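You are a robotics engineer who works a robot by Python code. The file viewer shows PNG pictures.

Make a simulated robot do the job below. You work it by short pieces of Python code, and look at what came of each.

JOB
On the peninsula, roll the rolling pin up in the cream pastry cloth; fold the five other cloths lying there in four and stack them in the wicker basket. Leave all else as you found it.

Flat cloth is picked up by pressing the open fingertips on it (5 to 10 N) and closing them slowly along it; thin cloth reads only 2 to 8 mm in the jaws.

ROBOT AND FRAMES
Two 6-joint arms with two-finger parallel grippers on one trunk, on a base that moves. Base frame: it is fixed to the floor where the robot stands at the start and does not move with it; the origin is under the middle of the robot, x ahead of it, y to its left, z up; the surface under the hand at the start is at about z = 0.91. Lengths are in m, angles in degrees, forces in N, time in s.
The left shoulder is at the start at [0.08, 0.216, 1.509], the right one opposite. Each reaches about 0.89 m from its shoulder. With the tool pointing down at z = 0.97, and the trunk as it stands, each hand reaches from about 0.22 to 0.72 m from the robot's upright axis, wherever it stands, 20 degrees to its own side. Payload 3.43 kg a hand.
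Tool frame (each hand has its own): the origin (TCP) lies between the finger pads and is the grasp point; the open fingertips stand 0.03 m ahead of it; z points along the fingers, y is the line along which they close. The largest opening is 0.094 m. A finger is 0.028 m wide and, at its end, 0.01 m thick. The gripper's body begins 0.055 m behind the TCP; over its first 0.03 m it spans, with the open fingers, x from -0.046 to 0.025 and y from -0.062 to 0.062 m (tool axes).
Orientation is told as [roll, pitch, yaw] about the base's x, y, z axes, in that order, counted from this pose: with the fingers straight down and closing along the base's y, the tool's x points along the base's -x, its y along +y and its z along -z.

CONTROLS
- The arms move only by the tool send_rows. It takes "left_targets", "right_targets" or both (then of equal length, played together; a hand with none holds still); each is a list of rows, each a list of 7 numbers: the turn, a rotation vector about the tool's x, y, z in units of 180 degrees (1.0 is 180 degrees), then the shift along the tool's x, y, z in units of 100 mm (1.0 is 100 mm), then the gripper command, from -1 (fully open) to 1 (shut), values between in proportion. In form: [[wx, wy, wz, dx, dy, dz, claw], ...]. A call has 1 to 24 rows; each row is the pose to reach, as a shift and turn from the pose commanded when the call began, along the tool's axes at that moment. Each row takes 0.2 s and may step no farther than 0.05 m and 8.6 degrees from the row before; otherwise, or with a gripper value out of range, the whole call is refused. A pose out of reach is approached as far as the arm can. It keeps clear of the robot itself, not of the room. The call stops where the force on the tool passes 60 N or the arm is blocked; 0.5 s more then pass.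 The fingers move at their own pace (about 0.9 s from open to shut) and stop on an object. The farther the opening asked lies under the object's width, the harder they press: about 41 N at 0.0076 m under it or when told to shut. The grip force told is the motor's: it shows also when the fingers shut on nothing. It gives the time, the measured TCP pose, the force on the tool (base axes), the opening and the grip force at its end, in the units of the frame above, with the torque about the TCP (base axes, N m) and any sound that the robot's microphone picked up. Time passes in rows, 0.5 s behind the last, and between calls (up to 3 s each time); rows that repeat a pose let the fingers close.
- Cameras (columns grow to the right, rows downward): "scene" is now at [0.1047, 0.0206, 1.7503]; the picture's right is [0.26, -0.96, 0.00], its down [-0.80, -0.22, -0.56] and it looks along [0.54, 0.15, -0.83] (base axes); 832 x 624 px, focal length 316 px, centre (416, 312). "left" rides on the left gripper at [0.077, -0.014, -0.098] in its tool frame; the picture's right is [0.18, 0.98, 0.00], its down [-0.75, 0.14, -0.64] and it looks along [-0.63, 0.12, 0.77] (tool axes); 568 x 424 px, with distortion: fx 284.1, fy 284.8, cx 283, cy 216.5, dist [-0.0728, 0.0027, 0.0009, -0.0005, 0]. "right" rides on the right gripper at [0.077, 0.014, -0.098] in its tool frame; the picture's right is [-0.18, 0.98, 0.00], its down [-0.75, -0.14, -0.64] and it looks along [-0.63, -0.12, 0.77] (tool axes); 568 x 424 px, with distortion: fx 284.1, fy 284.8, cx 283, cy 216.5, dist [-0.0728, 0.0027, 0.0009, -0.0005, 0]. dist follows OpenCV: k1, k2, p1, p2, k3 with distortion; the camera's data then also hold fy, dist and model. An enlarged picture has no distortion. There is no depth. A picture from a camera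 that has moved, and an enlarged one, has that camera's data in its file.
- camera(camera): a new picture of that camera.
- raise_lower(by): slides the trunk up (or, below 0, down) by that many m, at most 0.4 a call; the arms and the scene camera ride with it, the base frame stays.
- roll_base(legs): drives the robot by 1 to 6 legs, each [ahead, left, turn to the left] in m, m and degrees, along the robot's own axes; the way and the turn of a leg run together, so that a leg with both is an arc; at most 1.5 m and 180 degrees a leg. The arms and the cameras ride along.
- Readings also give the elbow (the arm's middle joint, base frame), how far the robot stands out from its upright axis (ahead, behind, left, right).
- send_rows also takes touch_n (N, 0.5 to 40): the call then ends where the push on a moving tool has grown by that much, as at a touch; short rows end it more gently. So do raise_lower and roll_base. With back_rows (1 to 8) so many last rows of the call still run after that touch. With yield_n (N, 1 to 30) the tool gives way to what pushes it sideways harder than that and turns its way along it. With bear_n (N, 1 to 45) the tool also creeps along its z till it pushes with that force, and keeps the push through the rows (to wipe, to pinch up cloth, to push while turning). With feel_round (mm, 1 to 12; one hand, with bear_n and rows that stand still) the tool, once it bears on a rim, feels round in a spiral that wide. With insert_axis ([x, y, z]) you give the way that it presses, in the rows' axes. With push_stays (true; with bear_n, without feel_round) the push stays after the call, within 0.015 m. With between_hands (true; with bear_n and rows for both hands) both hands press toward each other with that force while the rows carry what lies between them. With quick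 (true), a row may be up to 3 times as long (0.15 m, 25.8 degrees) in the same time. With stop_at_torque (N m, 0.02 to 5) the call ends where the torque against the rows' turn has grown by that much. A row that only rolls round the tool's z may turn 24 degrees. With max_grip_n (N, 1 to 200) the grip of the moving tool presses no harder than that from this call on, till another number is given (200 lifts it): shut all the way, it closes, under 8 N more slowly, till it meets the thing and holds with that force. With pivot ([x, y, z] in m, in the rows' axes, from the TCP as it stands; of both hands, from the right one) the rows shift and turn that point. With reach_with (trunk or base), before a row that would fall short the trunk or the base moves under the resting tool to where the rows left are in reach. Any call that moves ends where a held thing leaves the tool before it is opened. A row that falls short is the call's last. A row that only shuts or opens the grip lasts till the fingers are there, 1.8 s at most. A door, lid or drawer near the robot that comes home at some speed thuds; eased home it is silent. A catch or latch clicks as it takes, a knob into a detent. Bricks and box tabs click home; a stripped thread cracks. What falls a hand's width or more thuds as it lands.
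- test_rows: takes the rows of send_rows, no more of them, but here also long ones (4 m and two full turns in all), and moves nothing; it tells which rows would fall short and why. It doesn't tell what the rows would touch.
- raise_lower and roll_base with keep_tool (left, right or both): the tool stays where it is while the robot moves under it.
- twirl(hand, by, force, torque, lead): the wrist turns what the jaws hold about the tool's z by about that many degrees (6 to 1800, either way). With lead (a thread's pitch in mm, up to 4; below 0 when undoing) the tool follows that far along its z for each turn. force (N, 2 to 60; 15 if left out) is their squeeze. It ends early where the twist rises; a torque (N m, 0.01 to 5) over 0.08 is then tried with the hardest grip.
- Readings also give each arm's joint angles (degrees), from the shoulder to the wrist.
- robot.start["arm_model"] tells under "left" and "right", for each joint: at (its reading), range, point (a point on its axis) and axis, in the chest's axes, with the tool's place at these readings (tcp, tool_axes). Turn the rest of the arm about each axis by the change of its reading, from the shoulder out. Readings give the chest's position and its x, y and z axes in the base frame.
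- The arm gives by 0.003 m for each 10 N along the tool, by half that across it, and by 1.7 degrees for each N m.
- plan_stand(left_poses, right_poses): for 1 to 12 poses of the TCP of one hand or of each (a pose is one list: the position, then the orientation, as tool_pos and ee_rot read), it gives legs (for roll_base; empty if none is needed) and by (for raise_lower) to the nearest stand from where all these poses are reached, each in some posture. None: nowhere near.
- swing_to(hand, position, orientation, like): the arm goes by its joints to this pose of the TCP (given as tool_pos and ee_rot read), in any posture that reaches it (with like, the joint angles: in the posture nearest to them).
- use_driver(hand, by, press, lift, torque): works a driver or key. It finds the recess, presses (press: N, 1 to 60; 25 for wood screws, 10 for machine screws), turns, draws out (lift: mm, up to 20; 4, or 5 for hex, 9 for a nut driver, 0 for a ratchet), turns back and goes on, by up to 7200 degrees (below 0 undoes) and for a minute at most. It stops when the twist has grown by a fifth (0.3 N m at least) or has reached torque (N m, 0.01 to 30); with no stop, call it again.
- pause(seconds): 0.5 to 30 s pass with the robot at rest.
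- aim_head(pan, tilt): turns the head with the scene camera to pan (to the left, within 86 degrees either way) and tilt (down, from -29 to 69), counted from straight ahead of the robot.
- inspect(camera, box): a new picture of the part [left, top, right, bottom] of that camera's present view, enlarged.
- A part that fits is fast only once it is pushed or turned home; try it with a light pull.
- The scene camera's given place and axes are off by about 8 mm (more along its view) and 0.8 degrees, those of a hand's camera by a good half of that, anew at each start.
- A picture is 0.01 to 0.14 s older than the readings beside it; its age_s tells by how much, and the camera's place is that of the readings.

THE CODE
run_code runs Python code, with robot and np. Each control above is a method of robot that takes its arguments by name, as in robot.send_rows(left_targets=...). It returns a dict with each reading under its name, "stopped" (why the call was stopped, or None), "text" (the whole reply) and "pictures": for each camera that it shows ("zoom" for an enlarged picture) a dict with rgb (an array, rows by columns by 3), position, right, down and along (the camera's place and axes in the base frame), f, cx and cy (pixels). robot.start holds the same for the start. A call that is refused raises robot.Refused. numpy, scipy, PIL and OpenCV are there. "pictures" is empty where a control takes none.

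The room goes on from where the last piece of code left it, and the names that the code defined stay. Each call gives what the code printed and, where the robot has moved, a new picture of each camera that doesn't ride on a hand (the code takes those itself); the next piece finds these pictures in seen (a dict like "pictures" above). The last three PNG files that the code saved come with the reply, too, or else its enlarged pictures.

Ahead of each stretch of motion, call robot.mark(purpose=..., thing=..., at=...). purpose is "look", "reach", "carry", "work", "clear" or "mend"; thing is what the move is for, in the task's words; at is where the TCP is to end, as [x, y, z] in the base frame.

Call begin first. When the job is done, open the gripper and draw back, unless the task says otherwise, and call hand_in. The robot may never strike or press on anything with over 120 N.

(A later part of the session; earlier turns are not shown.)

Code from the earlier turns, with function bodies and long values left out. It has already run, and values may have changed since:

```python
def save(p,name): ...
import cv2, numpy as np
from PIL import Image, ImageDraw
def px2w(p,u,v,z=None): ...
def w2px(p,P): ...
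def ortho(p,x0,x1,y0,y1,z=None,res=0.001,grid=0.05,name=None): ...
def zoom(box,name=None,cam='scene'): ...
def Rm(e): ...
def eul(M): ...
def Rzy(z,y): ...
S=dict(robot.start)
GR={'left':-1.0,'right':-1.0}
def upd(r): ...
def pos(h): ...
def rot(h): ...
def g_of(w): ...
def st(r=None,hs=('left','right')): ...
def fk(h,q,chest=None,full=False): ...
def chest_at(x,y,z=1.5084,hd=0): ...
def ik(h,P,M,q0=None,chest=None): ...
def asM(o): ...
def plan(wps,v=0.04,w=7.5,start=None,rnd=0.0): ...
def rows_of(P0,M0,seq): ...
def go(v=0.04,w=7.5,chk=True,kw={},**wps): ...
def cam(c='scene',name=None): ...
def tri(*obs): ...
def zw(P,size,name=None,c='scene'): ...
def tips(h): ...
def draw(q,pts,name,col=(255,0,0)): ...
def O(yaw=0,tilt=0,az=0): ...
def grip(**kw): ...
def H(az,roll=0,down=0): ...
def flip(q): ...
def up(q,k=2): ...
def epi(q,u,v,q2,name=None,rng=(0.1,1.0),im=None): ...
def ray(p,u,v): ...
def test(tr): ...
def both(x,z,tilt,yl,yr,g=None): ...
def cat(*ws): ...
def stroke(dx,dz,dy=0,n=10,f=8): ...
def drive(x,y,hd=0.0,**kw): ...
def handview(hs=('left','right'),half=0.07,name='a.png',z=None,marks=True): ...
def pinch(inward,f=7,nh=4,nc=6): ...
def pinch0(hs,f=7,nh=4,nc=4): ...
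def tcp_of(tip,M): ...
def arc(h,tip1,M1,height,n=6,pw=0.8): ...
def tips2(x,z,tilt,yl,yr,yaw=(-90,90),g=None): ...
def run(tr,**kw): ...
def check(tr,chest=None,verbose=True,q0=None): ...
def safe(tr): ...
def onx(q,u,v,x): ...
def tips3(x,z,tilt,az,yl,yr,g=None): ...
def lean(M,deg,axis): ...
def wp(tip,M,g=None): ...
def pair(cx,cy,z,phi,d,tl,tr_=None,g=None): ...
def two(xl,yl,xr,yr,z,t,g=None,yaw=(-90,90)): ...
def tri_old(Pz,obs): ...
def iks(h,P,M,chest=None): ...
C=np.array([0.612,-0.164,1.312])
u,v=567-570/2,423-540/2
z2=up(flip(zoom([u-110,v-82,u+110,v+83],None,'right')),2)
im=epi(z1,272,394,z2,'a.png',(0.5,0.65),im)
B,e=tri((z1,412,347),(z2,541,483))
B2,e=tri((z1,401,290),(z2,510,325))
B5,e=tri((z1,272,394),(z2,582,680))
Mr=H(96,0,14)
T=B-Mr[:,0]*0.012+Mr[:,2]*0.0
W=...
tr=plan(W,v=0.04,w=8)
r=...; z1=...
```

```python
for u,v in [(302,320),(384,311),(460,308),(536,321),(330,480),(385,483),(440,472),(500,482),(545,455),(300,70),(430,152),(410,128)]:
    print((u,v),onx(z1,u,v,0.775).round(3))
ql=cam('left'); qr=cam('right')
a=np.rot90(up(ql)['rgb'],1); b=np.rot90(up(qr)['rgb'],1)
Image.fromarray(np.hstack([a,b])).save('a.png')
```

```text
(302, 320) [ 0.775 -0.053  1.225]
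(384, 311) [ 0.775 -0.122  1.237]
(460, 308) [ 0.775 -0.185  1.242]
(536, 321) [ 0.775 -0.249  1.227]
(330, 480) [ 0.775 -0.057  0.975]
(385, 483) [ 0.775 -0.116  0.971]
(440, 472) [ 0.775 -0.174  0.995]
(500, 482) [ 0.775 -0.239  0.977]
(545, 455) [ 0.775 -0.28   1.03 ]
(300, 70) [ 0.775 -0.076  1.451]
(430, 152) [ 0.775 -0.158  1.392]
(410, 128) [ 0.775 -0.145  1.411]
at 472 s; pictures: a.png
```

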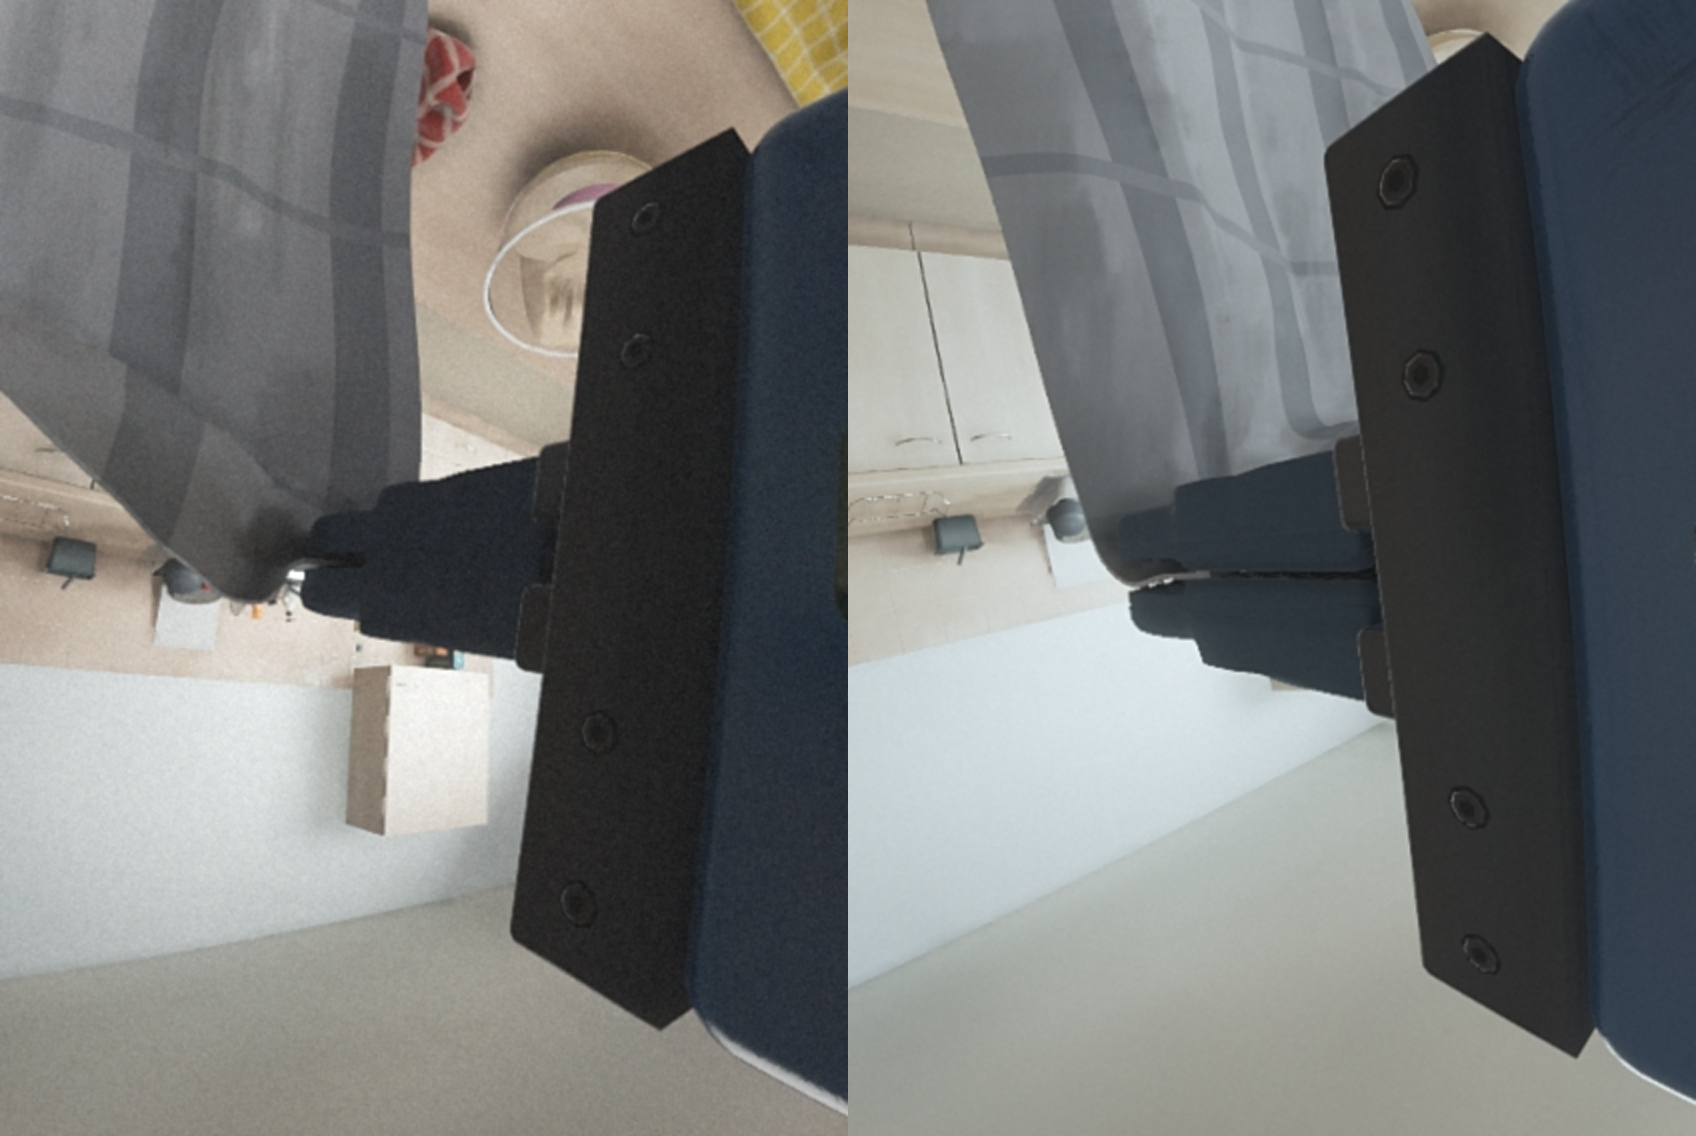

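```python
robot.mark(purpose='work',thing='striped towel',at=[0.835,-0.303,1.42])
yl,yr=-0.057,-0.303
T2=lambda x,z,t,g=None: tips2(x,z,t,yl,yr,yaw=(90,90),g=g)
tr=plan(cat(T2(0.865,1.415,80)),v=0.025); 
dr=plan(cat(T2(0.84,1.375,78),T2(0.70,1.25,62),T2(0.555,1.125,45)),v=0.022,start={h:tr[h][-1] for h in tr})
allt={h:tr[h]+dr[h] for h in tr}; check(allt); print(safe(allt))
r=run(tr); st(r)
z1=zw([0.86,-0.18,1.2],0.5,'a.png')
```

```text
check left 26 rows err 0.0000 jump 4 elbow z 1.14 end q [-40. -24.   0. 144. -27. -84. 123.] 
check right 26 rows err 0.0047 jump 3 elbow z 1.14 end q [-28. -30.   0. 147. -21. -77. -64.] (23, array([-24., -24.,   0., 147., -20., -77., -68.]))
check right 26 rows err 0.0047 jump 3 elbow z 1.14 end q [-28. -30.   0. 147. -21. -77. -64.] (23, array([-24., -24.,   0., 147., -20., -77., -68.]))
False
l [ 0.8372 -0.0623  1.4193] [-79.9   0.4  89. ] F [1.9, -14.0, 1.9] gap 0.002 gf 41.0 q [-17.8, 27.9, 0.0, 120.3, -16.5, -69.4, 99.1]
r [ 0.8377 -0.2998  1.4187] [-79.9  -0.1  90.3] F [0.8, 8.2, -1.7] gap 0.0059 gf 41.4 q [-9.9, 26.1, 0.0, 123.8, -11.2, -70.4, -84.3]
t 475.2 base [0.1741, -0.158, 0.7] chest [0.1752, -0.1598, 1.5084]
  > left joints allow a turn about the tool's z of: [270.0, -70.0]
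  > right joints allow a turn about the tool's z of: [250.0, -80.0]
at 477 s; pictures: scene, a.png
```

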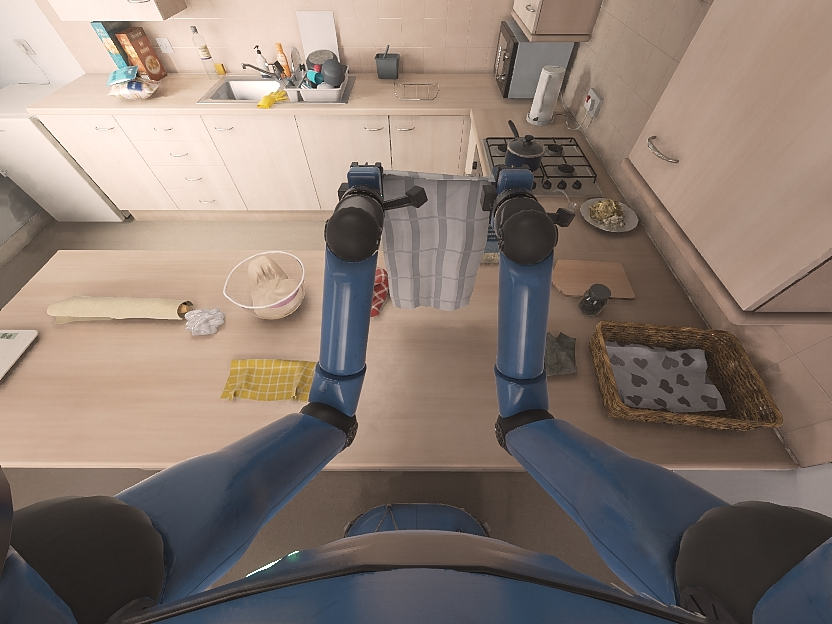

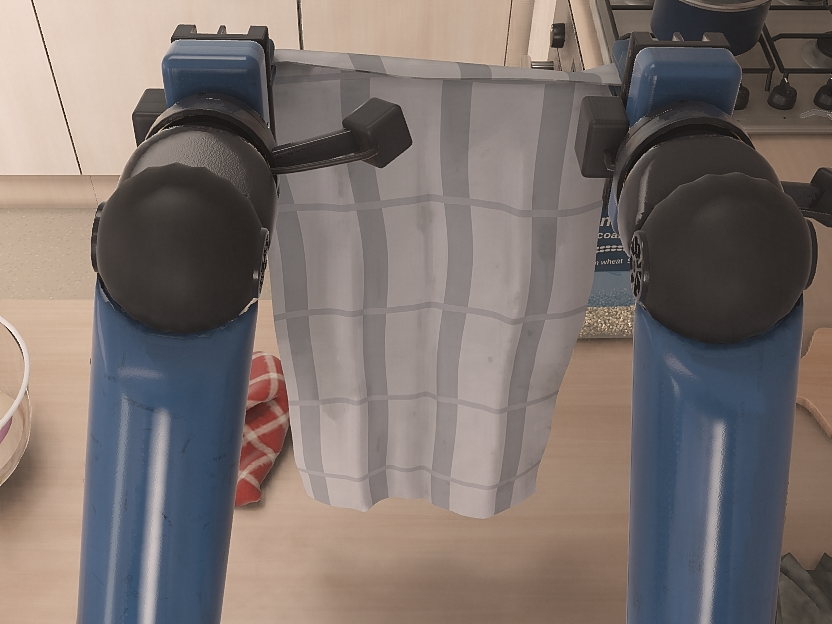

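```python
def runb(tr,base,**kw):
    hs=list(tr); n=len(tr[hs[0]]); base={h:base[h][:2] for h in hs}
    nc=int(np.ceil(n/24)); sz=int(np.ceil(n/nc))
    for i in range(0,n,sz):
        a={h+'_targets':rows_of(*base[h],tr[h][i:i+sz]) for h in hs}
        r=upd(robot.send_rows(**a,**kw))
        for h in hs:
            last=tr[h][i:i+sz][-1]; base[h]=last[:2]; GR[h]=last[2]
        if r['stopped'] or 'out of reach' in r['text']: break
    return r
last={h:tr[h][-1] for h in tr}
yl,yr=-0.060,-0.289
dr=plan(cat(T2(0.84,1.375,78),T2(0.70,1.245,63),T2(0.56,1.115,50)),v=0.022,start=last)
check(dr)
if safe(dr):
    robot.mark(purpose='work',thing='striped towel',at=[0.537,-0.289,1.134])
    r=runb(dr,last); st(r)
    z1=zw([0.70,-0.175,0.93],0.42,'a.png'); ortho(z1,0.5,0.92,-0.38,0.04,res=0.0006,name='b.png')
```

```text
check left 21 rows err 0.0000 jump 3 elbow z 1.14 end q [-43. -27.   0. 141. -32. -75. 129.] 
check right 21 rows err 0.0000 jump 3 elbow z 1.14 end q [-34. -32.   0. 144. -28. -70. -56.] 
l [ 0.5369 -0.0605  1.1337] [-50.   -0.3  90.1] F [2.4, -0.6, 2.8] gap 0.002 gf 40.6 q [-43.3, -26.3, 0.0, 140.8, -32.4, -75.7, 129.1]
r [ 0.5368 -0.2879  1.1343] [-50.5   0.   89.8] F [1.1, -1.9, -2.2] gap 0.0059 gf 40.9 q [-34.2, -31.6, 0.0, 143.6, -28.5, -69.9, -55.1]
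t 484.0 base [0.174, -0.1579, 0.7] chest [0.1725, -0.1595, 1.5084]
  > left joints allow a turn about the tool's z of: [300.0, -40.0]
  > right joints allow a turn about the tool's z of: [220.0, -110.0]
at 485 s; pictures: scene, a.png, b.png
```

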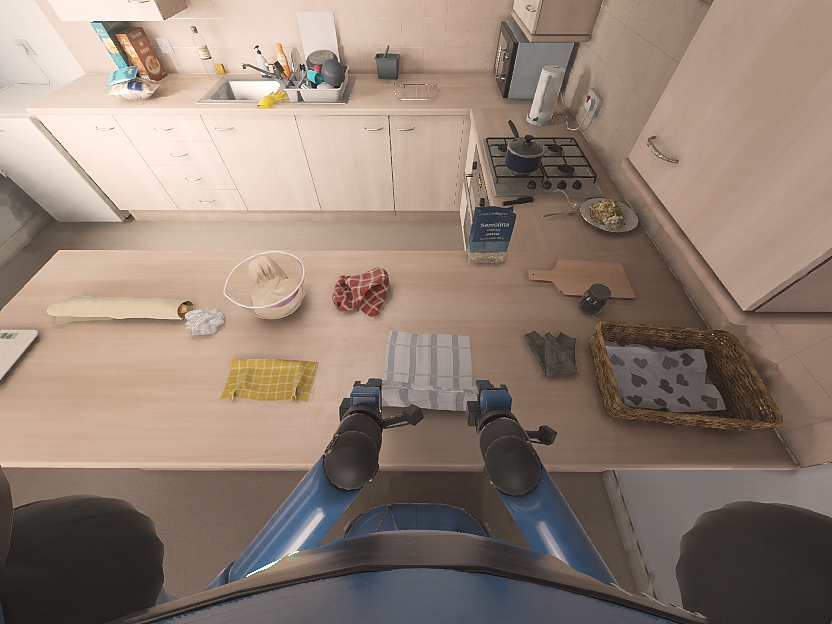

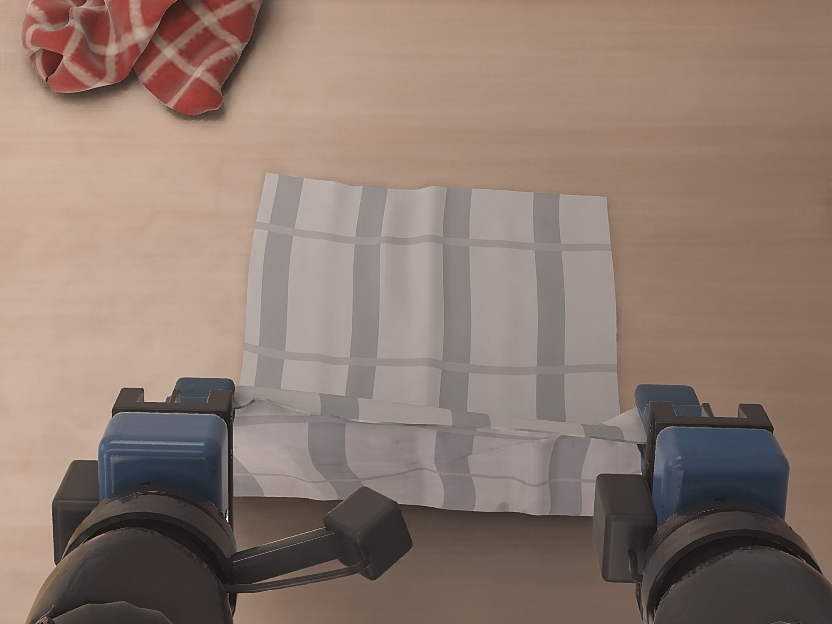

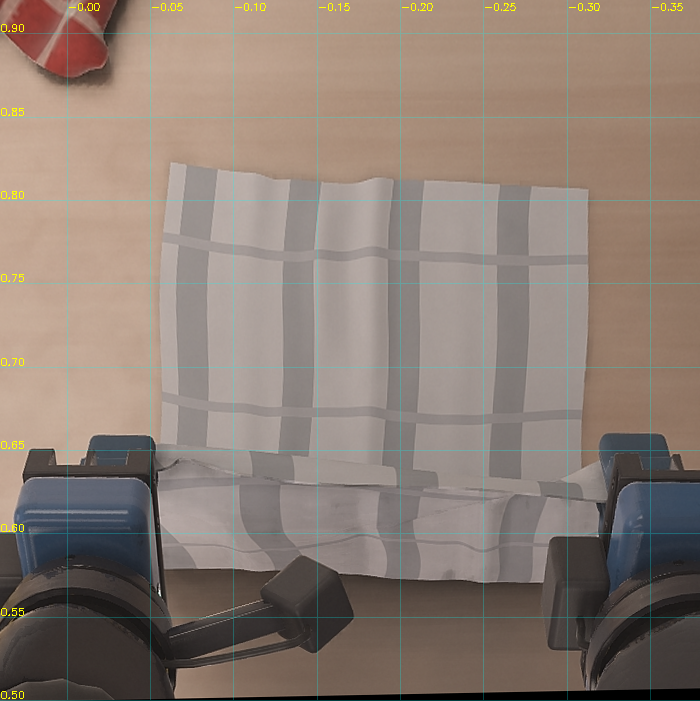

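```python
robot.mark(purpose='work',thing='striped towel',at=[0.778,-0.296,0.952])
F2=lambda xl,xr,z,t,g=None,yl=-0.068,yr=-0.296: two(xl,yl,xr,yr,z,t,g,yaw=(90,90))
tr=plan(cat(F2(0.622,0.618,1.105,38,yl=-0.062,yr=-0.291),F2(0.694,0.686,1.07,25,yl=-0.064,yr=-0.293),F2(0.751,0.739,1.015,12),F2(0.782,0.768,0.96,4),F2(0.792,0.778,0.923,0)),v=0.028)
check(tr)
if safe(tr):
    r=run(tr); st(r)
    z1=zw([0.70,-0.185,0.92],0.34,'a.png'); ortho(z1,0.52,0.88,-0.37,0.0,res=0.0006,name='b.png')
    handview(half=0.06,name='c.png')
```

```text
check left 14 rows err 0.0000 jump 11 elbow z 1.14 end q [-14.  37.   0.  44.   0. -81. 103.] 
check right 14 rows err 0.0000 jump 9 elbow z 1.14 end q [ -7.  30.   0.  57.  -0. -87. -82.] 
l [ 0.7932 -0.068   0.9531] [ 0.1  0.1 90.2] F [1.0, -0.6, -0.4] gap 0.002 gf 40.7 q [-14.0, 37.6, 0.0, 43.6, 0.2, -81.2, 103.1]
r [ 0.7777 -0.2952  0.951 ] [ 0.1  0.1 90.1] F [1.2, 0.4, -1.2] gap 0.0059 gf 41.5 q [-7.6, 29.7, 0.0, 56.9, -0.1, -86.7, -81.5]
t 488.4 base [0.174, -0.1579, 0.7] chest [0.1735, -0.1594, 1.5084]
  > left joints allow a turn about the tool's z of: [270.0, -70.0]
  > right joints allow a turn about the tool's z of: [250.0, -90.0]
at 491 s; pictures: scene, a.png, b.png, c.png
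```

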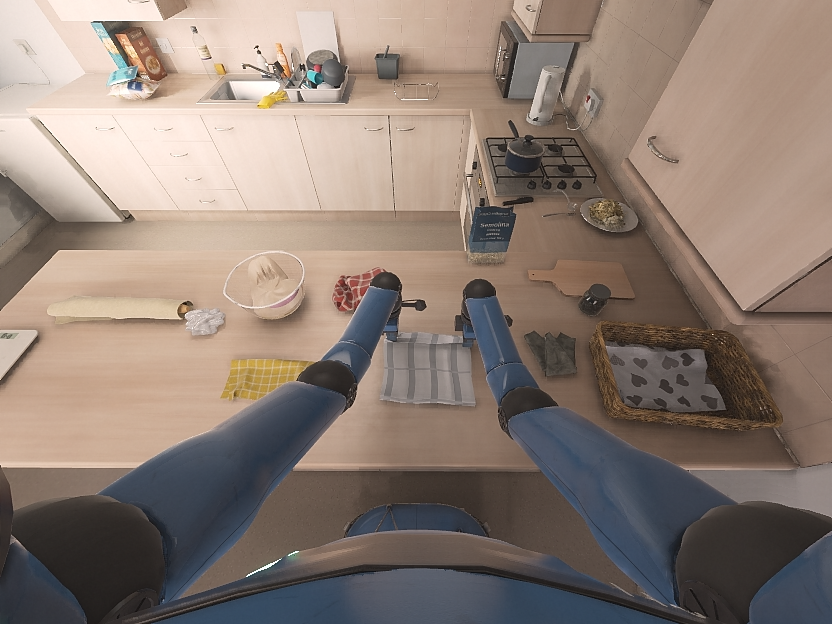

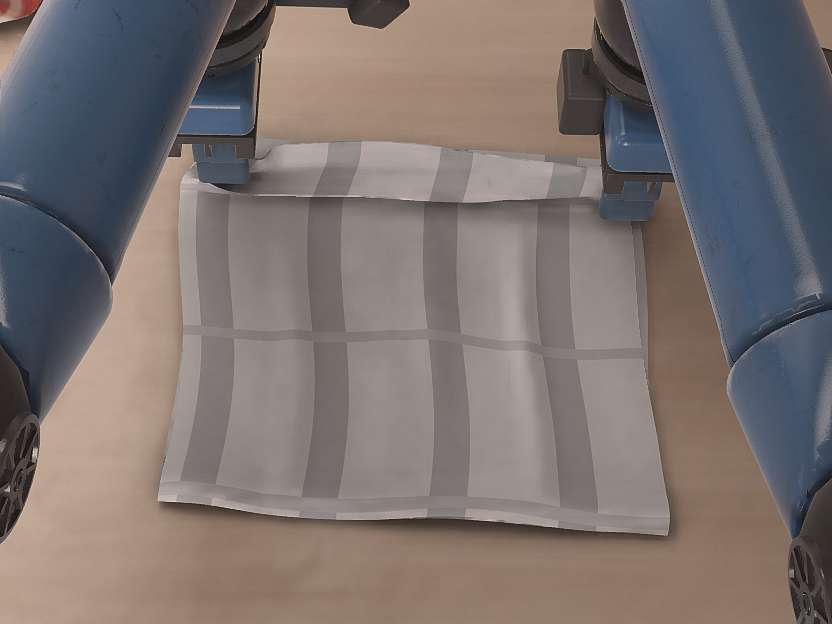

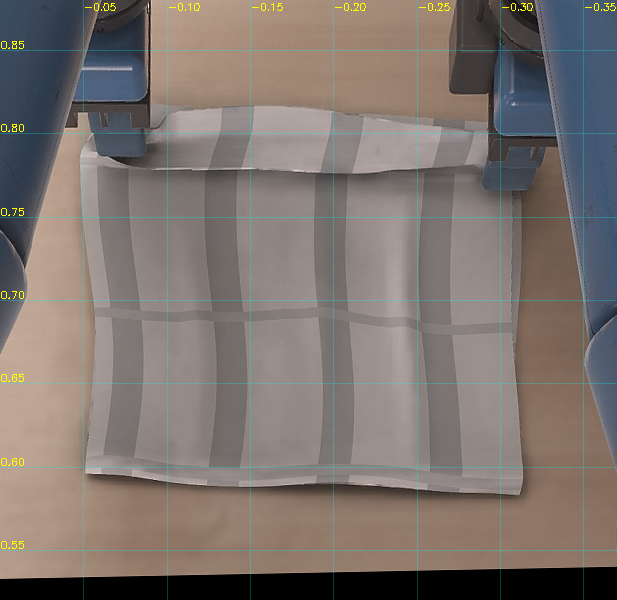

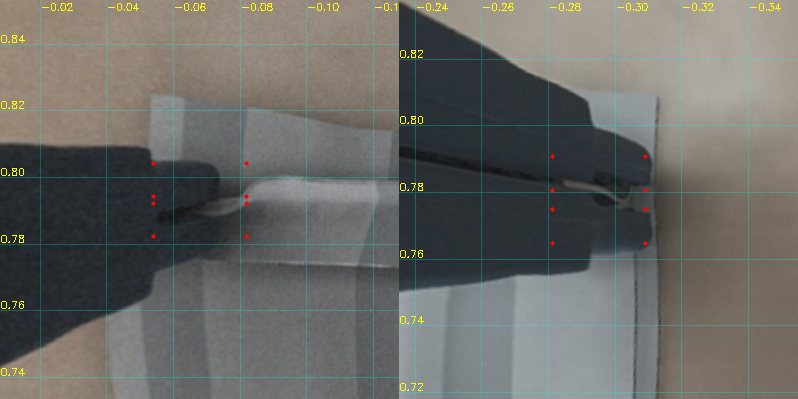

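```python
for t in (-8,-12,-16,-20):
    tr=plan(cat(F2(0.793,0.779,0.923,t,yl=-0.066,yr=-0.297)),w=4)
    print(t,check(tr),safe(tr))
```

```text
check left 2 rows err 0.0022 jump 21 elbow z 1.27 end q [-13.  53.   0.  12.   2. -73. 101.] (1, array([-13.,  53.,   0.,  12.,   2., -73., 101.]))
check right 2 rows err 0.0000 jump 8 elbow z 1.23 end q [ -7.  38.   0.  42.   1. -88. -82.] 
check left 2 rows err 0.0022 jump 21 elbow z 1.27 end q [-13.  53.   0.  12.   2. -73. 101.] (1, array([-13.,  53.,   0.,  12.,   2., -73., 101.]))
-8 False False
check left 3 rows err 0.0130 jump 21 elbow z 1.27 end q [-13.  53.   0.  12.   2. -75. 101.] (2, array([-13.,  53.,   0.,  12.,   2., -75., 101.]))
check right 3 rows err 0.0000 jump 13 elbow z 1.23 end q [ -7.  45.   0.  29.   2. -86. -83.] 
check left 3 rows err 0.0130 jump 21 elbow z 1.27 end q [-13.  53.   0.  12.   2. -75. 101.] (2, array([-13.,  53.,   0.,  12.,   2., -75., 101.]))
-12 False False
check left 4 rows err 0.0239 jump 21 elbow z 1.27 end q [-13.  54.   0.  12.   3. -77. 101.] (3, array([-13.,  54.,   0.,  12.,   3., -77., 101.]))
check right 4 rows err 0.0060 jump 16 elbow z 1.23 end q [ -6.  53.   0.  12.   2. -80. -83.] (3, array([ -6.,  53.,   0.,  12.,   2., -80., -83.]))
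check left 4 rows err 0.0239 jump 21 elbow z 1.27 end q [-13.  54.   0.  12.   3. -77. 101.] (3, array([-13.,  54.,   0.,  12.,   3., -77., 101.]))
check right 4 rows err 0.0060 jump 16 elbow z 1.23 end q [ -6.  53.   0.  12.   2. -80. -83.] (3, array([ -6.,  53.,   0.,  12.,   2., -80., -83.]))
-16 False False
check left 5 rows err 0.0350 jump 20 elbow z 1.27 end q [-12.  54.   0.  12.   4. -79. 100.] (4, array([-12.,  54.,   0.,  12.,   4., -79., 100.]))
check right 5 rows err 0.0172 jump 16 elbow z 1.23 end q [ -6.  53.   0.  12.   2. -82. -83.] (4, array([ -6.,  53.,   0.,  12.,   2., -82., -83.]))
check left 5 rows err 0.0350 jump 20 elbow z 1.27 end q [-12.  54.   0.  12.   4. -79. 100.] (4, array([-12.,  54.,   0.,  12.,   4., -79., 100.]))
check right 5 rows err 0.0172 jump 16 elbow z 1.23 end q [ -6.  53.   0.  12.   2. -82. -83.] (4, array([ -6.,  53.,   0.,  12.,   2., -82., -83.]))
-20 False False
at 491 s; pictures: none, as the robot has not moved
```

```python
robot.mark(purpose='clear',thing='striped towel',at=[0.80,-0.297,1.0])
g=g_of(0.022)
tr=plan(cat(F2(0.797,0.783,0.923,0,g),F2(0.803,0.789,0.923,2,g),F2(0.838,0.824,0.924,11,g),F2(0.845,0.831,0.965,20,g)),v=[0.01,0.004,0.014,0.03])
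check(tr)
if safe(tr):
    r=run(tr); st(r)
    z1=zw([0.70,-0.185,0.92],0.34,'a.png'); ortho(z1,0.52,0.88,-0.37,0.0,res=0.0006,name='b.png')
    handview(half=0.08,name='c.png')
```

```text
check left 8 rows err 0.0000 jump 11 elbow z 1.21 end q [-15.  30.   0.  62.  -5. -72. 104.] 
check right 8 rows err 0.0000 jump 9 elbow z 1.19 end q [ -8.  24.   0.  72.  -3. -76. -81.] 
l [ 0.8334 -0.0681  0.9948] [-20.    0.2  89.7] F [2.0, -1.2, 1.0] gap 0.022 gf 0.1 q [-14.7, 29.5, 0.0, 62.9, -4.5, -72.9, 104.0]
r [ 0.8195 -0.2963  0.9936] [-19.7  -0.2  90.2] F [0.6, -0.4, -3.3] gap 0.022 gf 0.1 q [-7.7, 23.8, 0.0, 71.9, -2.7, -76.2, -81.2]
t 495.1 base [0.174, -0.1579, 0.7] chest [0.1727, -0.1594, 1.5084]
  > left joints allow a turn about the tool's z of: [270.0, -60.0]
  > right joints allow a turn about the tool's z of: [250.0, -90.0]
at 495 s; pictures: scene, a.png, b.png, c.png
```

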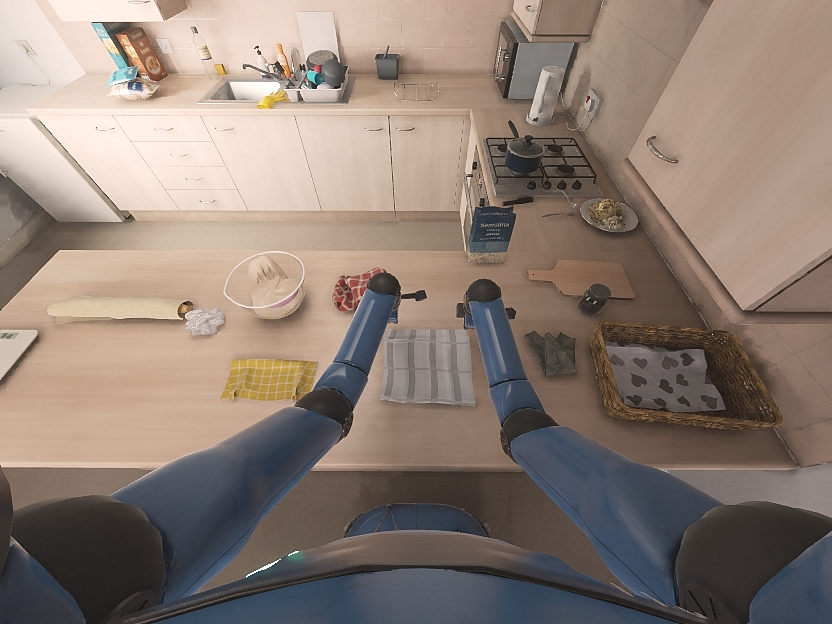

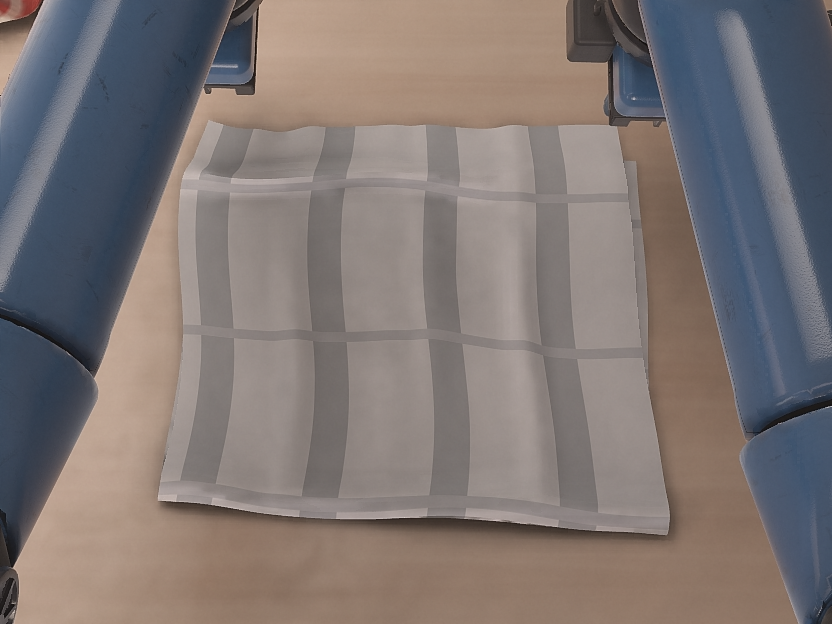

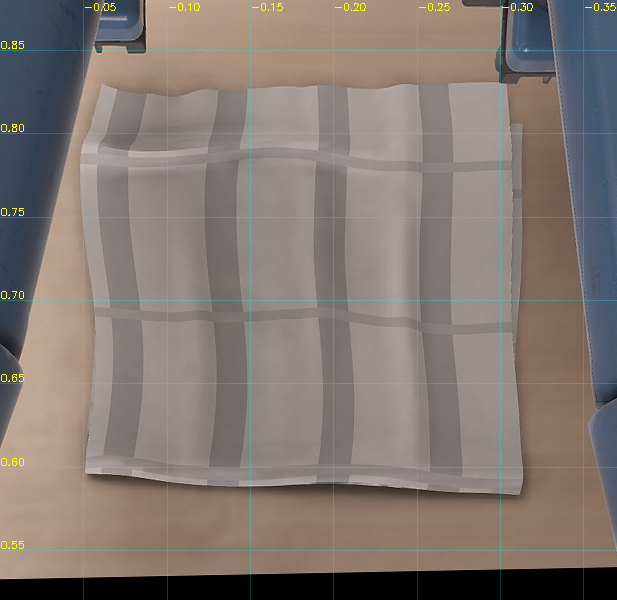

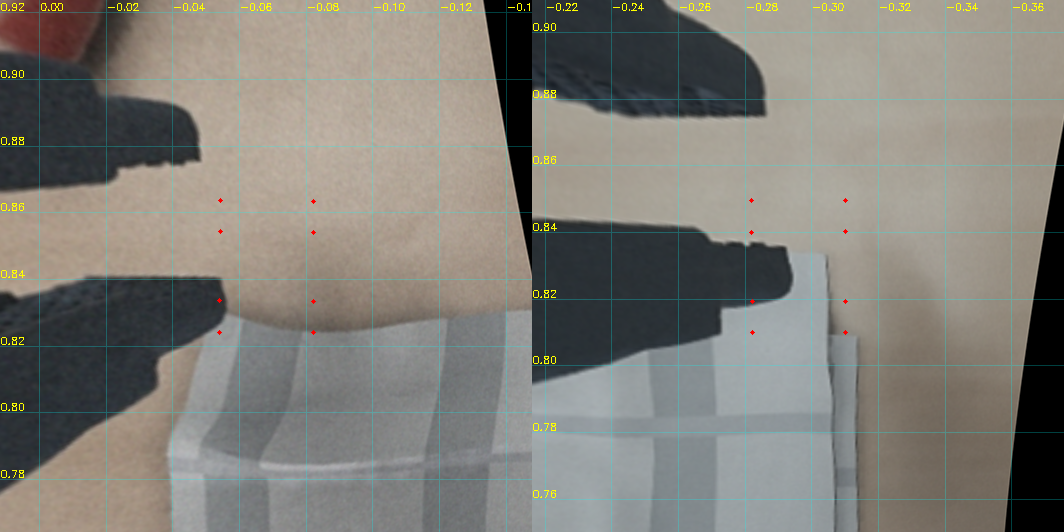

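```python
robot.mark(purpose='reach',thing='striped towel',at=[0.79,-0.178,0.945])
g=g_of(0.048); ym=-0.179
W=dict(left=[wp([0.72,-0.09,0.985],O(55,16),g_of(0.035)),wp([0.63,-0.15,0.975],O(15,12),g),wp([0.613,ym,0.945],O(0,10),g)],
       right=[wp([0.825,-0.27,0.975],O(125,14),g_of(0.035)),wp([0.803,-0.205,0.965],O(165,7),g),wp([0.793,ym,0.945],O(180,3),g)])
tr=plan(W,v=0.04,w=8); check(tr)
if safe(tr):
    r=run(tr); st(r)
    handview(half=0.075,name='a.png',z=0.915)
    z1=zw([0.70,-0.185,0.95],0.36,'b.png')
```

```text
check left 13 rows err 0.0000 jump 7 elbow z 1.15 end q [-37.   7.   0.  94.  -6. -93.  35.] 
check right 13 rows err 0.0000 jump 7 elbow z 1.19 end q [ -19.   36.    0.   49.   -1.  -83. -160.] 
STOPPED: stopped in row 13 (left hand): the arm was blocked (arm near the other arm); the commanded pose is now the measured one
l [ 0.6127 -0.1689  0.983 ] [ -0.7 -10.8   5.2] F [0.8, -1.4, 0.3] gap 0.0479 gf 0.0 q [-36.0, 6.7, 0.0, 95.6, -6.4, -93.6, 39.2]
r [ 0.7955 -0.1879  0.981 ] [ -0.4   4.3 174.6] F [1.1, 0.3, -1.6] gap 0.0481 gf 0.1 q [-18.5, 35.2, 0.0, 52.8, -1.4, -83.9, -155.0]
t 498.3 base [0.174, -0.1579, 0.7] chest [0.1729, -0.1594, 1.5084]
  > left joints allow a turn about the tool's z of: [210.0, -130.0]
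  > right joints allow a turn about the tool's z of: [320.0, -10.0]
  > stops so far: 1
at 498 s; pictures: scene, a.png, b.png
```

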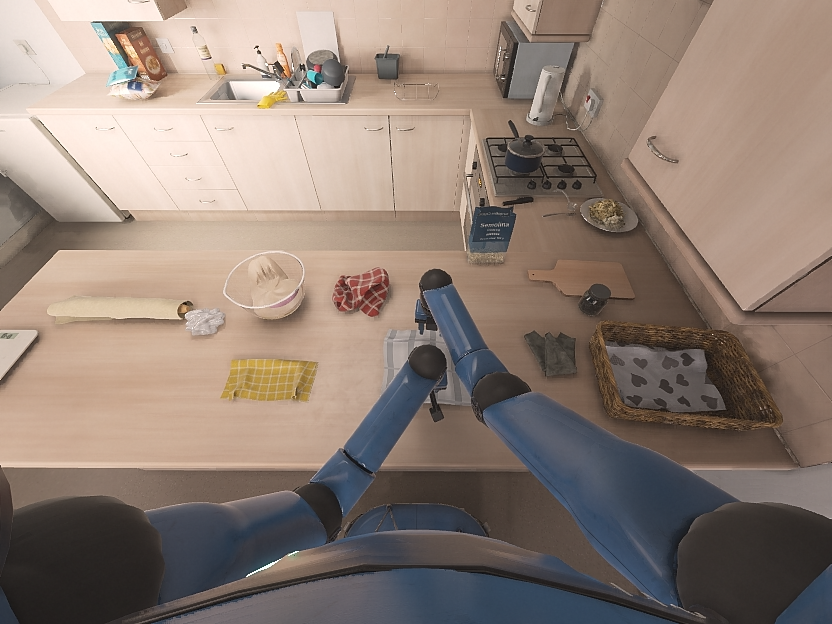

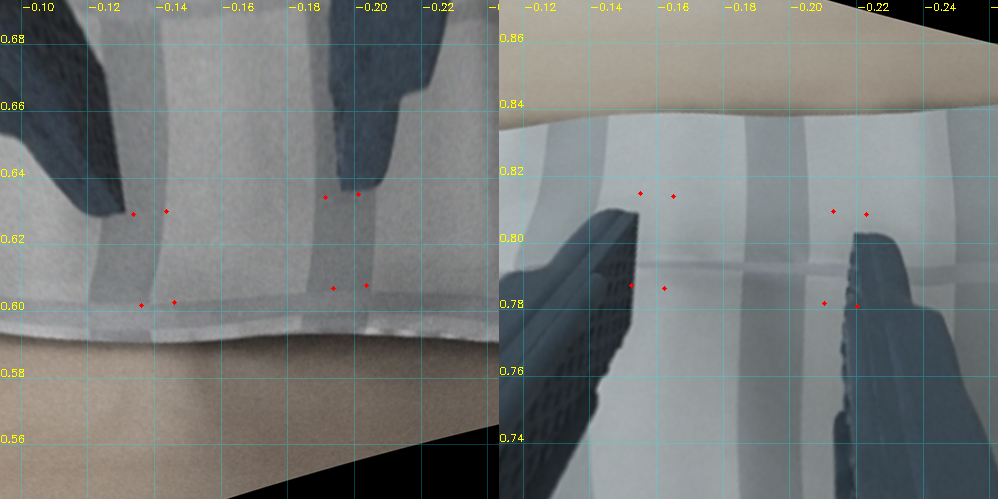

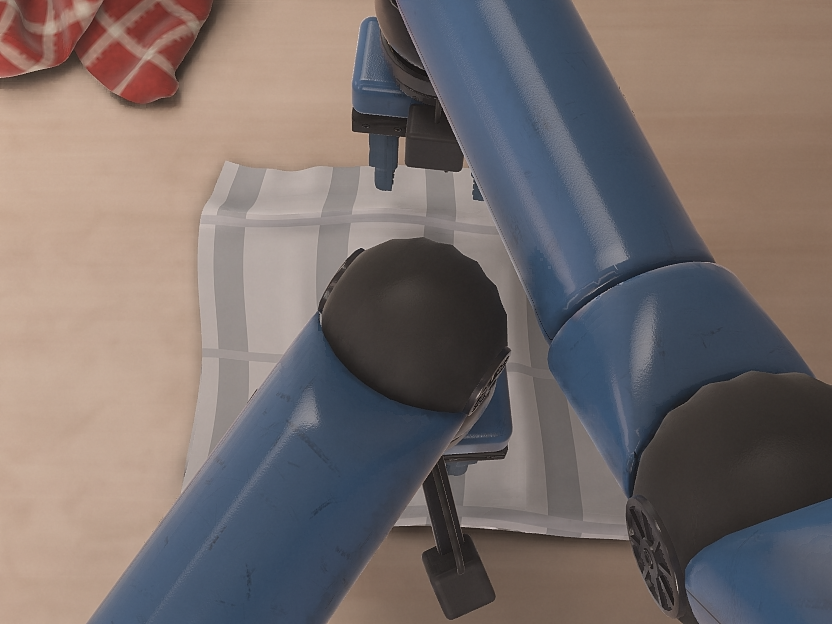

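```python
def segd(p,a,b):
    t=np.clip((p-a)@(b-a)/((b-a)@(b-a)),0,1); return np.linalg.norm(p-a-t*(b-a))
def armgap(ql,qr,chest=None):
    L=fk('left',ql,chest,True); Rr=fk('right',qr,chest,True)
    def chain(F): 
        pts=F[2]; return [pts[3],pts[5],F[0]-F[1][:,2]*0.08]
    a,b=chain(L),chain(Rr); best=9
    for i in range(2):
        for s in np.linspace(0,1,12):
            p_=a[i]+(a[i+1]-a[i])*s
            for j in range(2): best=min(best,segd(p_,b[j],b[j+1]))
    return best
print('at stop',armgap(S['left_joint angles'],S['right_joint angles']))
cp=np.array(S['chest position']); cA=np.array(S['chest axes']).T
for dy in (0,-0.03,-0.05):
  for tl,tr_ in [(10,3),(20,0),(26,0),(20,6),(20,-3)]:
    ch=(cp+[0,dy,0],cA)
    ql,e1=ik('left',*wp([0.613,ym,0.914],O(0,tl))[:2],chest=ch); qr,e2=ik('right',*wp([0.793,ym,0.914],O(180,tr_))[:2],chest=ch)
    print(dy,tl,tr_,round(armgap(ql,qr,ch),3),round(e2,4),qr.round())
```

```text
at stop 0.09059512453478866
0 10 3 0.097 0.0 [ -19.   39.    0.   40.   -1.  -76. -159.]
0 20 0 0.137 0.0 [ -19.   43.    0.   32.    0.  -75. -160.]
0 26 0 0.155 0.0 [ -19.   43.    0.   32.    0.  -75. -160.]
0 20 6 0.111 0.0 [ -20.   35.    0.   46.   -2.  -75. -159.]
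0 20 -3 0.173 0.0004 [ -19.   52.    0.   12.    1.  -68. -161.]
-0.03 10 3 0.111 0.0 [ -22.   43.    0.   32.   -1.  -72. -156.]
-0.03 20 0 0.167 0.0 [ -22.   51.    0.   15.    0.  -66. -157.]
-0.03 26 0 0.187 0.0 [ -22.   51.    0.   15.    0.  -66. -157.]
-0.03 20 6 0.125 0.0 [ -23.   39.    0.   39.   -3.  -73. -156.]
-0.03 20 -3 0.175 0.0072 [ -21.   53.    0.   12.    1.  -67. -158.]
-0.05 10 3 0.124 0.0 [ -24.   47.    0.   23.   -1.  -67. -154.]
-0.05 20 0 0.172 0.005 [ -23.   53.    0.   12.    0.  -64. -155.]
-0.05 26 0 0.193 0.005 [ -23.   53.    0.   12.    0.  -64. -155.]
-0.05 20 6 0.135 0.0 [ -25.   42.    0.   34.   -3.  -70. -154.]
-0.05 20 -3 0.176 0.0122 [ -23.   53.    0.   12.    1.  -66. -156.]
at 498 s; pictures: none, as the robot has not moved
```

```python
def gaps(tr,chest=None):
    q={h:np.array(S[h+'_joint angles'],float) for h in tr}; out=[]
    for i in range(len(tr['left'])):
        for h in tr: q[h],e=ik(h,*tr[h][i][:2],q[h],chest)
        out.append(round(armgap(q['left'],q['right'],chest),3))
    return out
W=dict(left=[wp([0.614,ym+0.002,0.935],O(0,14),g),wp([0.615,ym,0.918],O(0,14),g)],right=[wp([0.794,ym-0.002,0.932],O(180,0),g),wp([0.794,ym,0.9145],O(180,0),g)])
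tr=plan(W,v=0.02); print(gaps(tr))
if safe(tr):
    r=run(tr); st(r)
    if not r['stopped']:
        robot.mark(purpose='work',thing='striped towel',at=[0.794,ym,0.945])
        r=pinch0(['left','right'],f=7.5); st(r)
        a=up(cam('left'))['rgb']; b=up(cam('right'))['rgb']; Image.fromarray(np.vstack([a[:560],b[:560]])).save('a.png')
```

```text
[np.float64(0.096), np.float64(0.107), np.float64(0.118)]
l [ 0.6088 -0.1788  0.9469] [  0.1 -13.8  -0.1] F [0.7, -0.7, 0.7] gap 0.0479 gf 0.1 q [-38.4, 5.3, 0.0, 90.5, -8.5, -84.8, 37.3]
r [ 0.7952 -0.1786  0.9443] [ -0.1   0.  179.9] F [0.4, 1.3, -1.7] gap 0.0481 gf 0.0 q [-18.9, 43.3, 0.0, 31.2, 0.1, -74.5, -160.0]
t 499.3 base [0.174, -0.1579, 0.7] chest [0.1741, -0.1594, 1.5085]
  > left joints allow a turn about the tool's z of: [210.0, -130.0]
  > right joints allow a turn about the tool's z of: [330.0, -10.0]
  > stops so far: 1
l [ 0.6098 -0.18    0.9442] [ -0.1 -14.5  -0.2] F [1.6, -0.1, 8.6] gap 0.0032 gf 41.5 q [-38.4, 5.5, 0.0, 89.6, -8.7, -83.5, 37.3]
r [ 0.7955 -0.1786  0.9419] [ -0.2   0.4 179.8] F [-0.5, 0.4, 7.1] gap 0.0083 gf 27.4 q [-18.8, 44.3, 0.0, 28.5, 0.1, -72.4, -160.0]
t 503.7 base [0.174, -0.158, 0.7] chest [0.1712, -0.1593, 1.5085]
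  > left_mean force: [1.51, 0.05, 7.28]
  > right_mean force: [0.41, 0.3, 6.92]
  > left joints allow a turn about the tool's z of: [210.0, -130.0]
  > right joints allow a turn about the tool's z of: [330.0, -10.0]
  > stops so far: 1
at 504 s; pictures: scene, a.png
```

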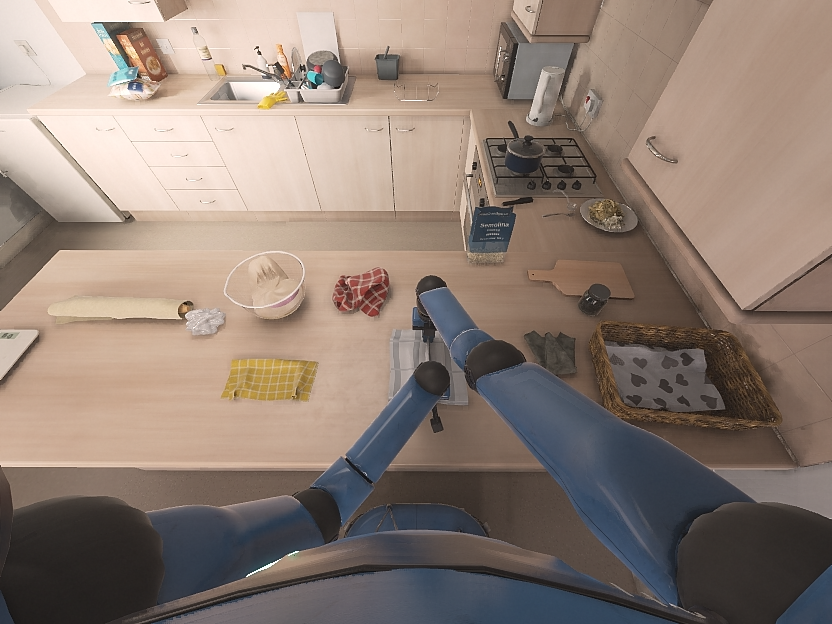

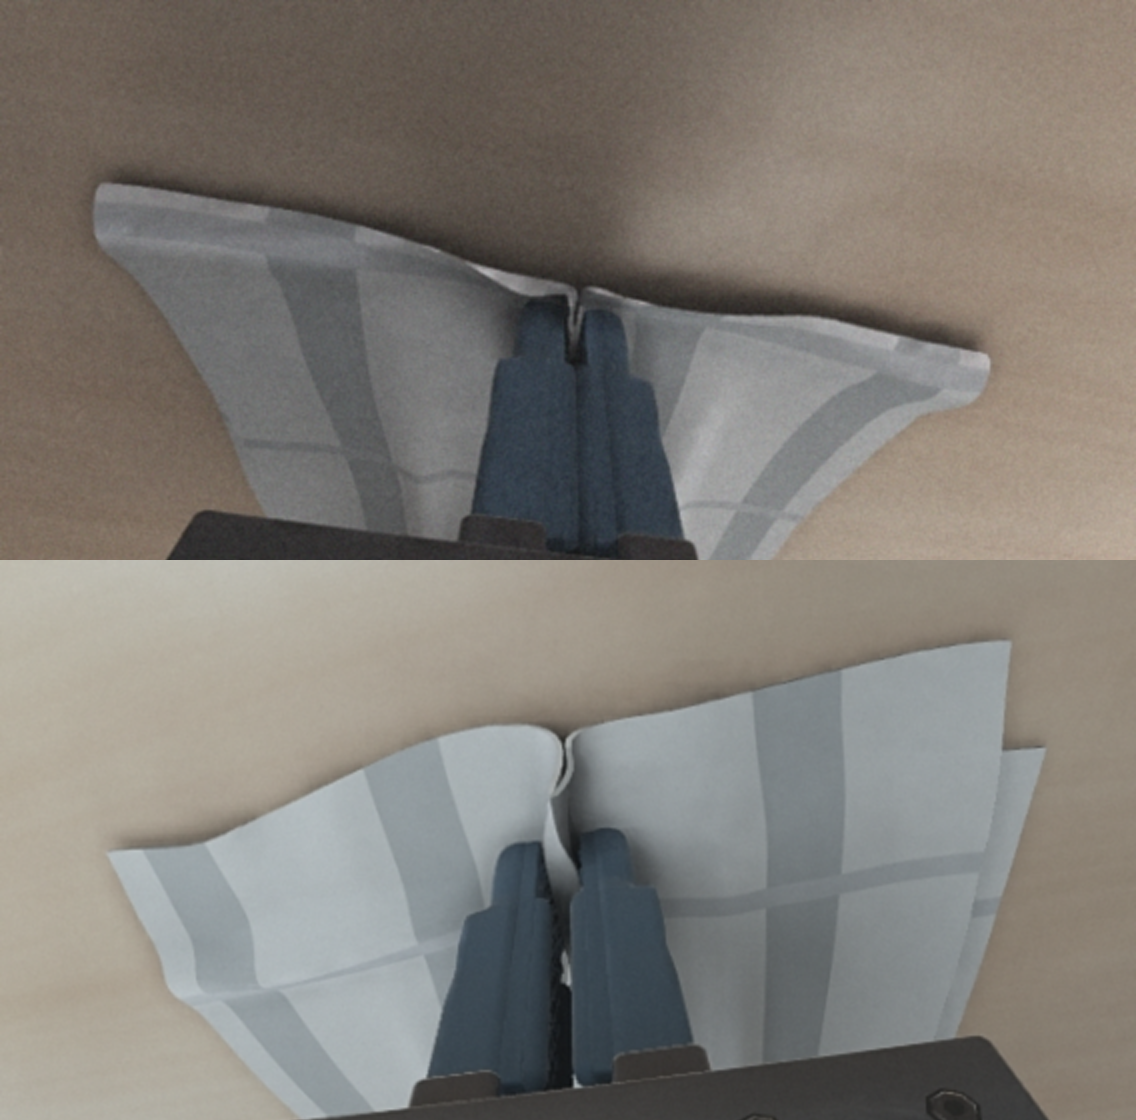

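```python
d=0.177
robot.mark(purpose='work',thing='striped towel',at=[0.76,-0.21,1.07])
tr=plan(cat(pair(0.70,-0.179,0.965,175,d,15,1),pair(0.685,-0.177,1.01,166,d,19,8),pair(0.675,-0.172,1.05,152,d,26,19)),v=0.025,w=6)
check(tr); print(np.array(gaps(tr)))
if safe(tr) and min(gaps(tr))>0.098:
    r=run(tr); st(r)
    a=up(cam('left'))['rgb']; b=up(cam('right'))['rgb']; Image.fromarray(np.vstack([a[:600],b[:600]])).save('a.png')
    z1=zw([0.68,-0.175,1.0],0.3,'b.png')
```

```text
check left 9 rows err 0.0000 jump 6 elbow z 1.14 end q [-38.  -4.   0. 122. -15. -97.   5.] 
check right 9 rows err 0.0000 jump 11 elbow z 1.18 end q [ -20.   18.    0.   96.   -7.  -96. -133.] 
[0.108 0.101 0.098 0.1   0.106 0.112 0.12  0.128 0.136]
at 504 s; pictures: scene
```

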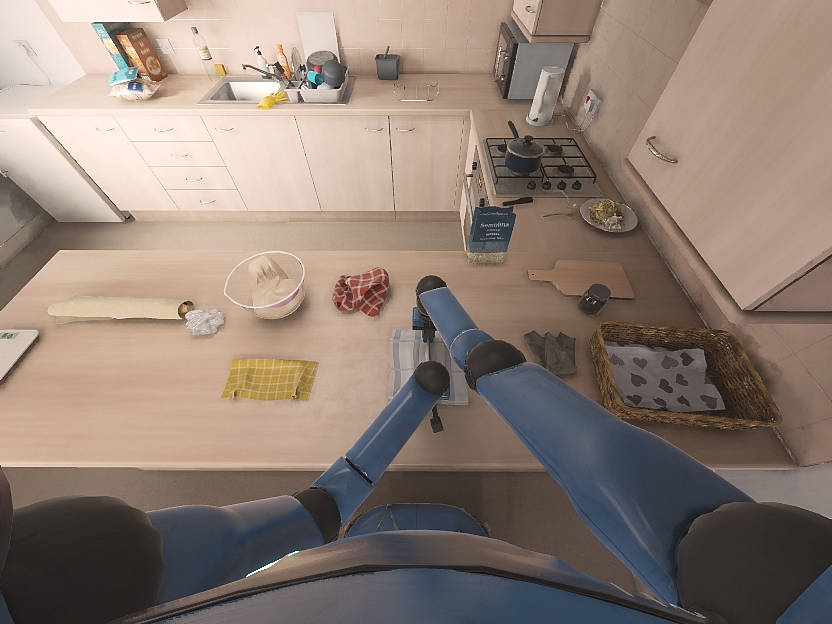

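```python
tr=plan(cat(pair(0.70,-0.179,0.965,172,d,17,1),pair(0.685,-0.177,1.01,163,d,20,8),pair(0.675,-0.172,1.05,150,d,26,19)),v=0.028,w=6)
check(tr); gp=np.array(gaps(tr)); print(gp)
if safe(tr) and gp.min()>0.1:
    r=run(tr); st(r)
    a=up(cam('left'))['rgb']; b=up(cam('right'))['rgb']; Image.fromarray(np.vstack([a[:600],b[:600]])).save('a.png')
    z1=zw([0.68,-0.175,1.0],0.3,'b.png')
```

```text
check left 7 rows err 0.0000 jump 6 elbow z 1.14 end q [-38.  -4.   0. 122. -15. -96.   2.] 
check right 7 rows err 0.0000 jump 16 elbow z 1.17 end q [ -20.   17.    0.   97.   -7.  -97. -131.] 
[0.108 0.107 0.112 0.119 0.126 0.133 0.139]
l [ 0.5869 -0.1269  1.0726] [ 13.4 -21.7 -32.3] F [1.8, -1.0, 1.5] gap 0.0032 gf 40.8 q [-37.6, -3.9, 0.0, 121.3, -15.0, -96.5, 2.3]
r [ 0.7419 -0.2168  1.0745] [ -9.3  15.9 149. ] F [-0.7, 0.7, -1.9] gap 0.0077 gf 25.6 q [-19.4, 17.4, 0.0, 96.6, -6.4, -96.7, -131.5]
t 506.2 base [0.174, -0.1579, 0.7] chest [0.173, -0.1593, 1.5084]
  > left joints allow a turn about the tool's z of: [170.0, -170.0]
  > right joints allow a turn about the tool's z of: [300.0, -40.0]
  > stops so far: 1
at 506 s; pictures: scene, a.png, b.png
```

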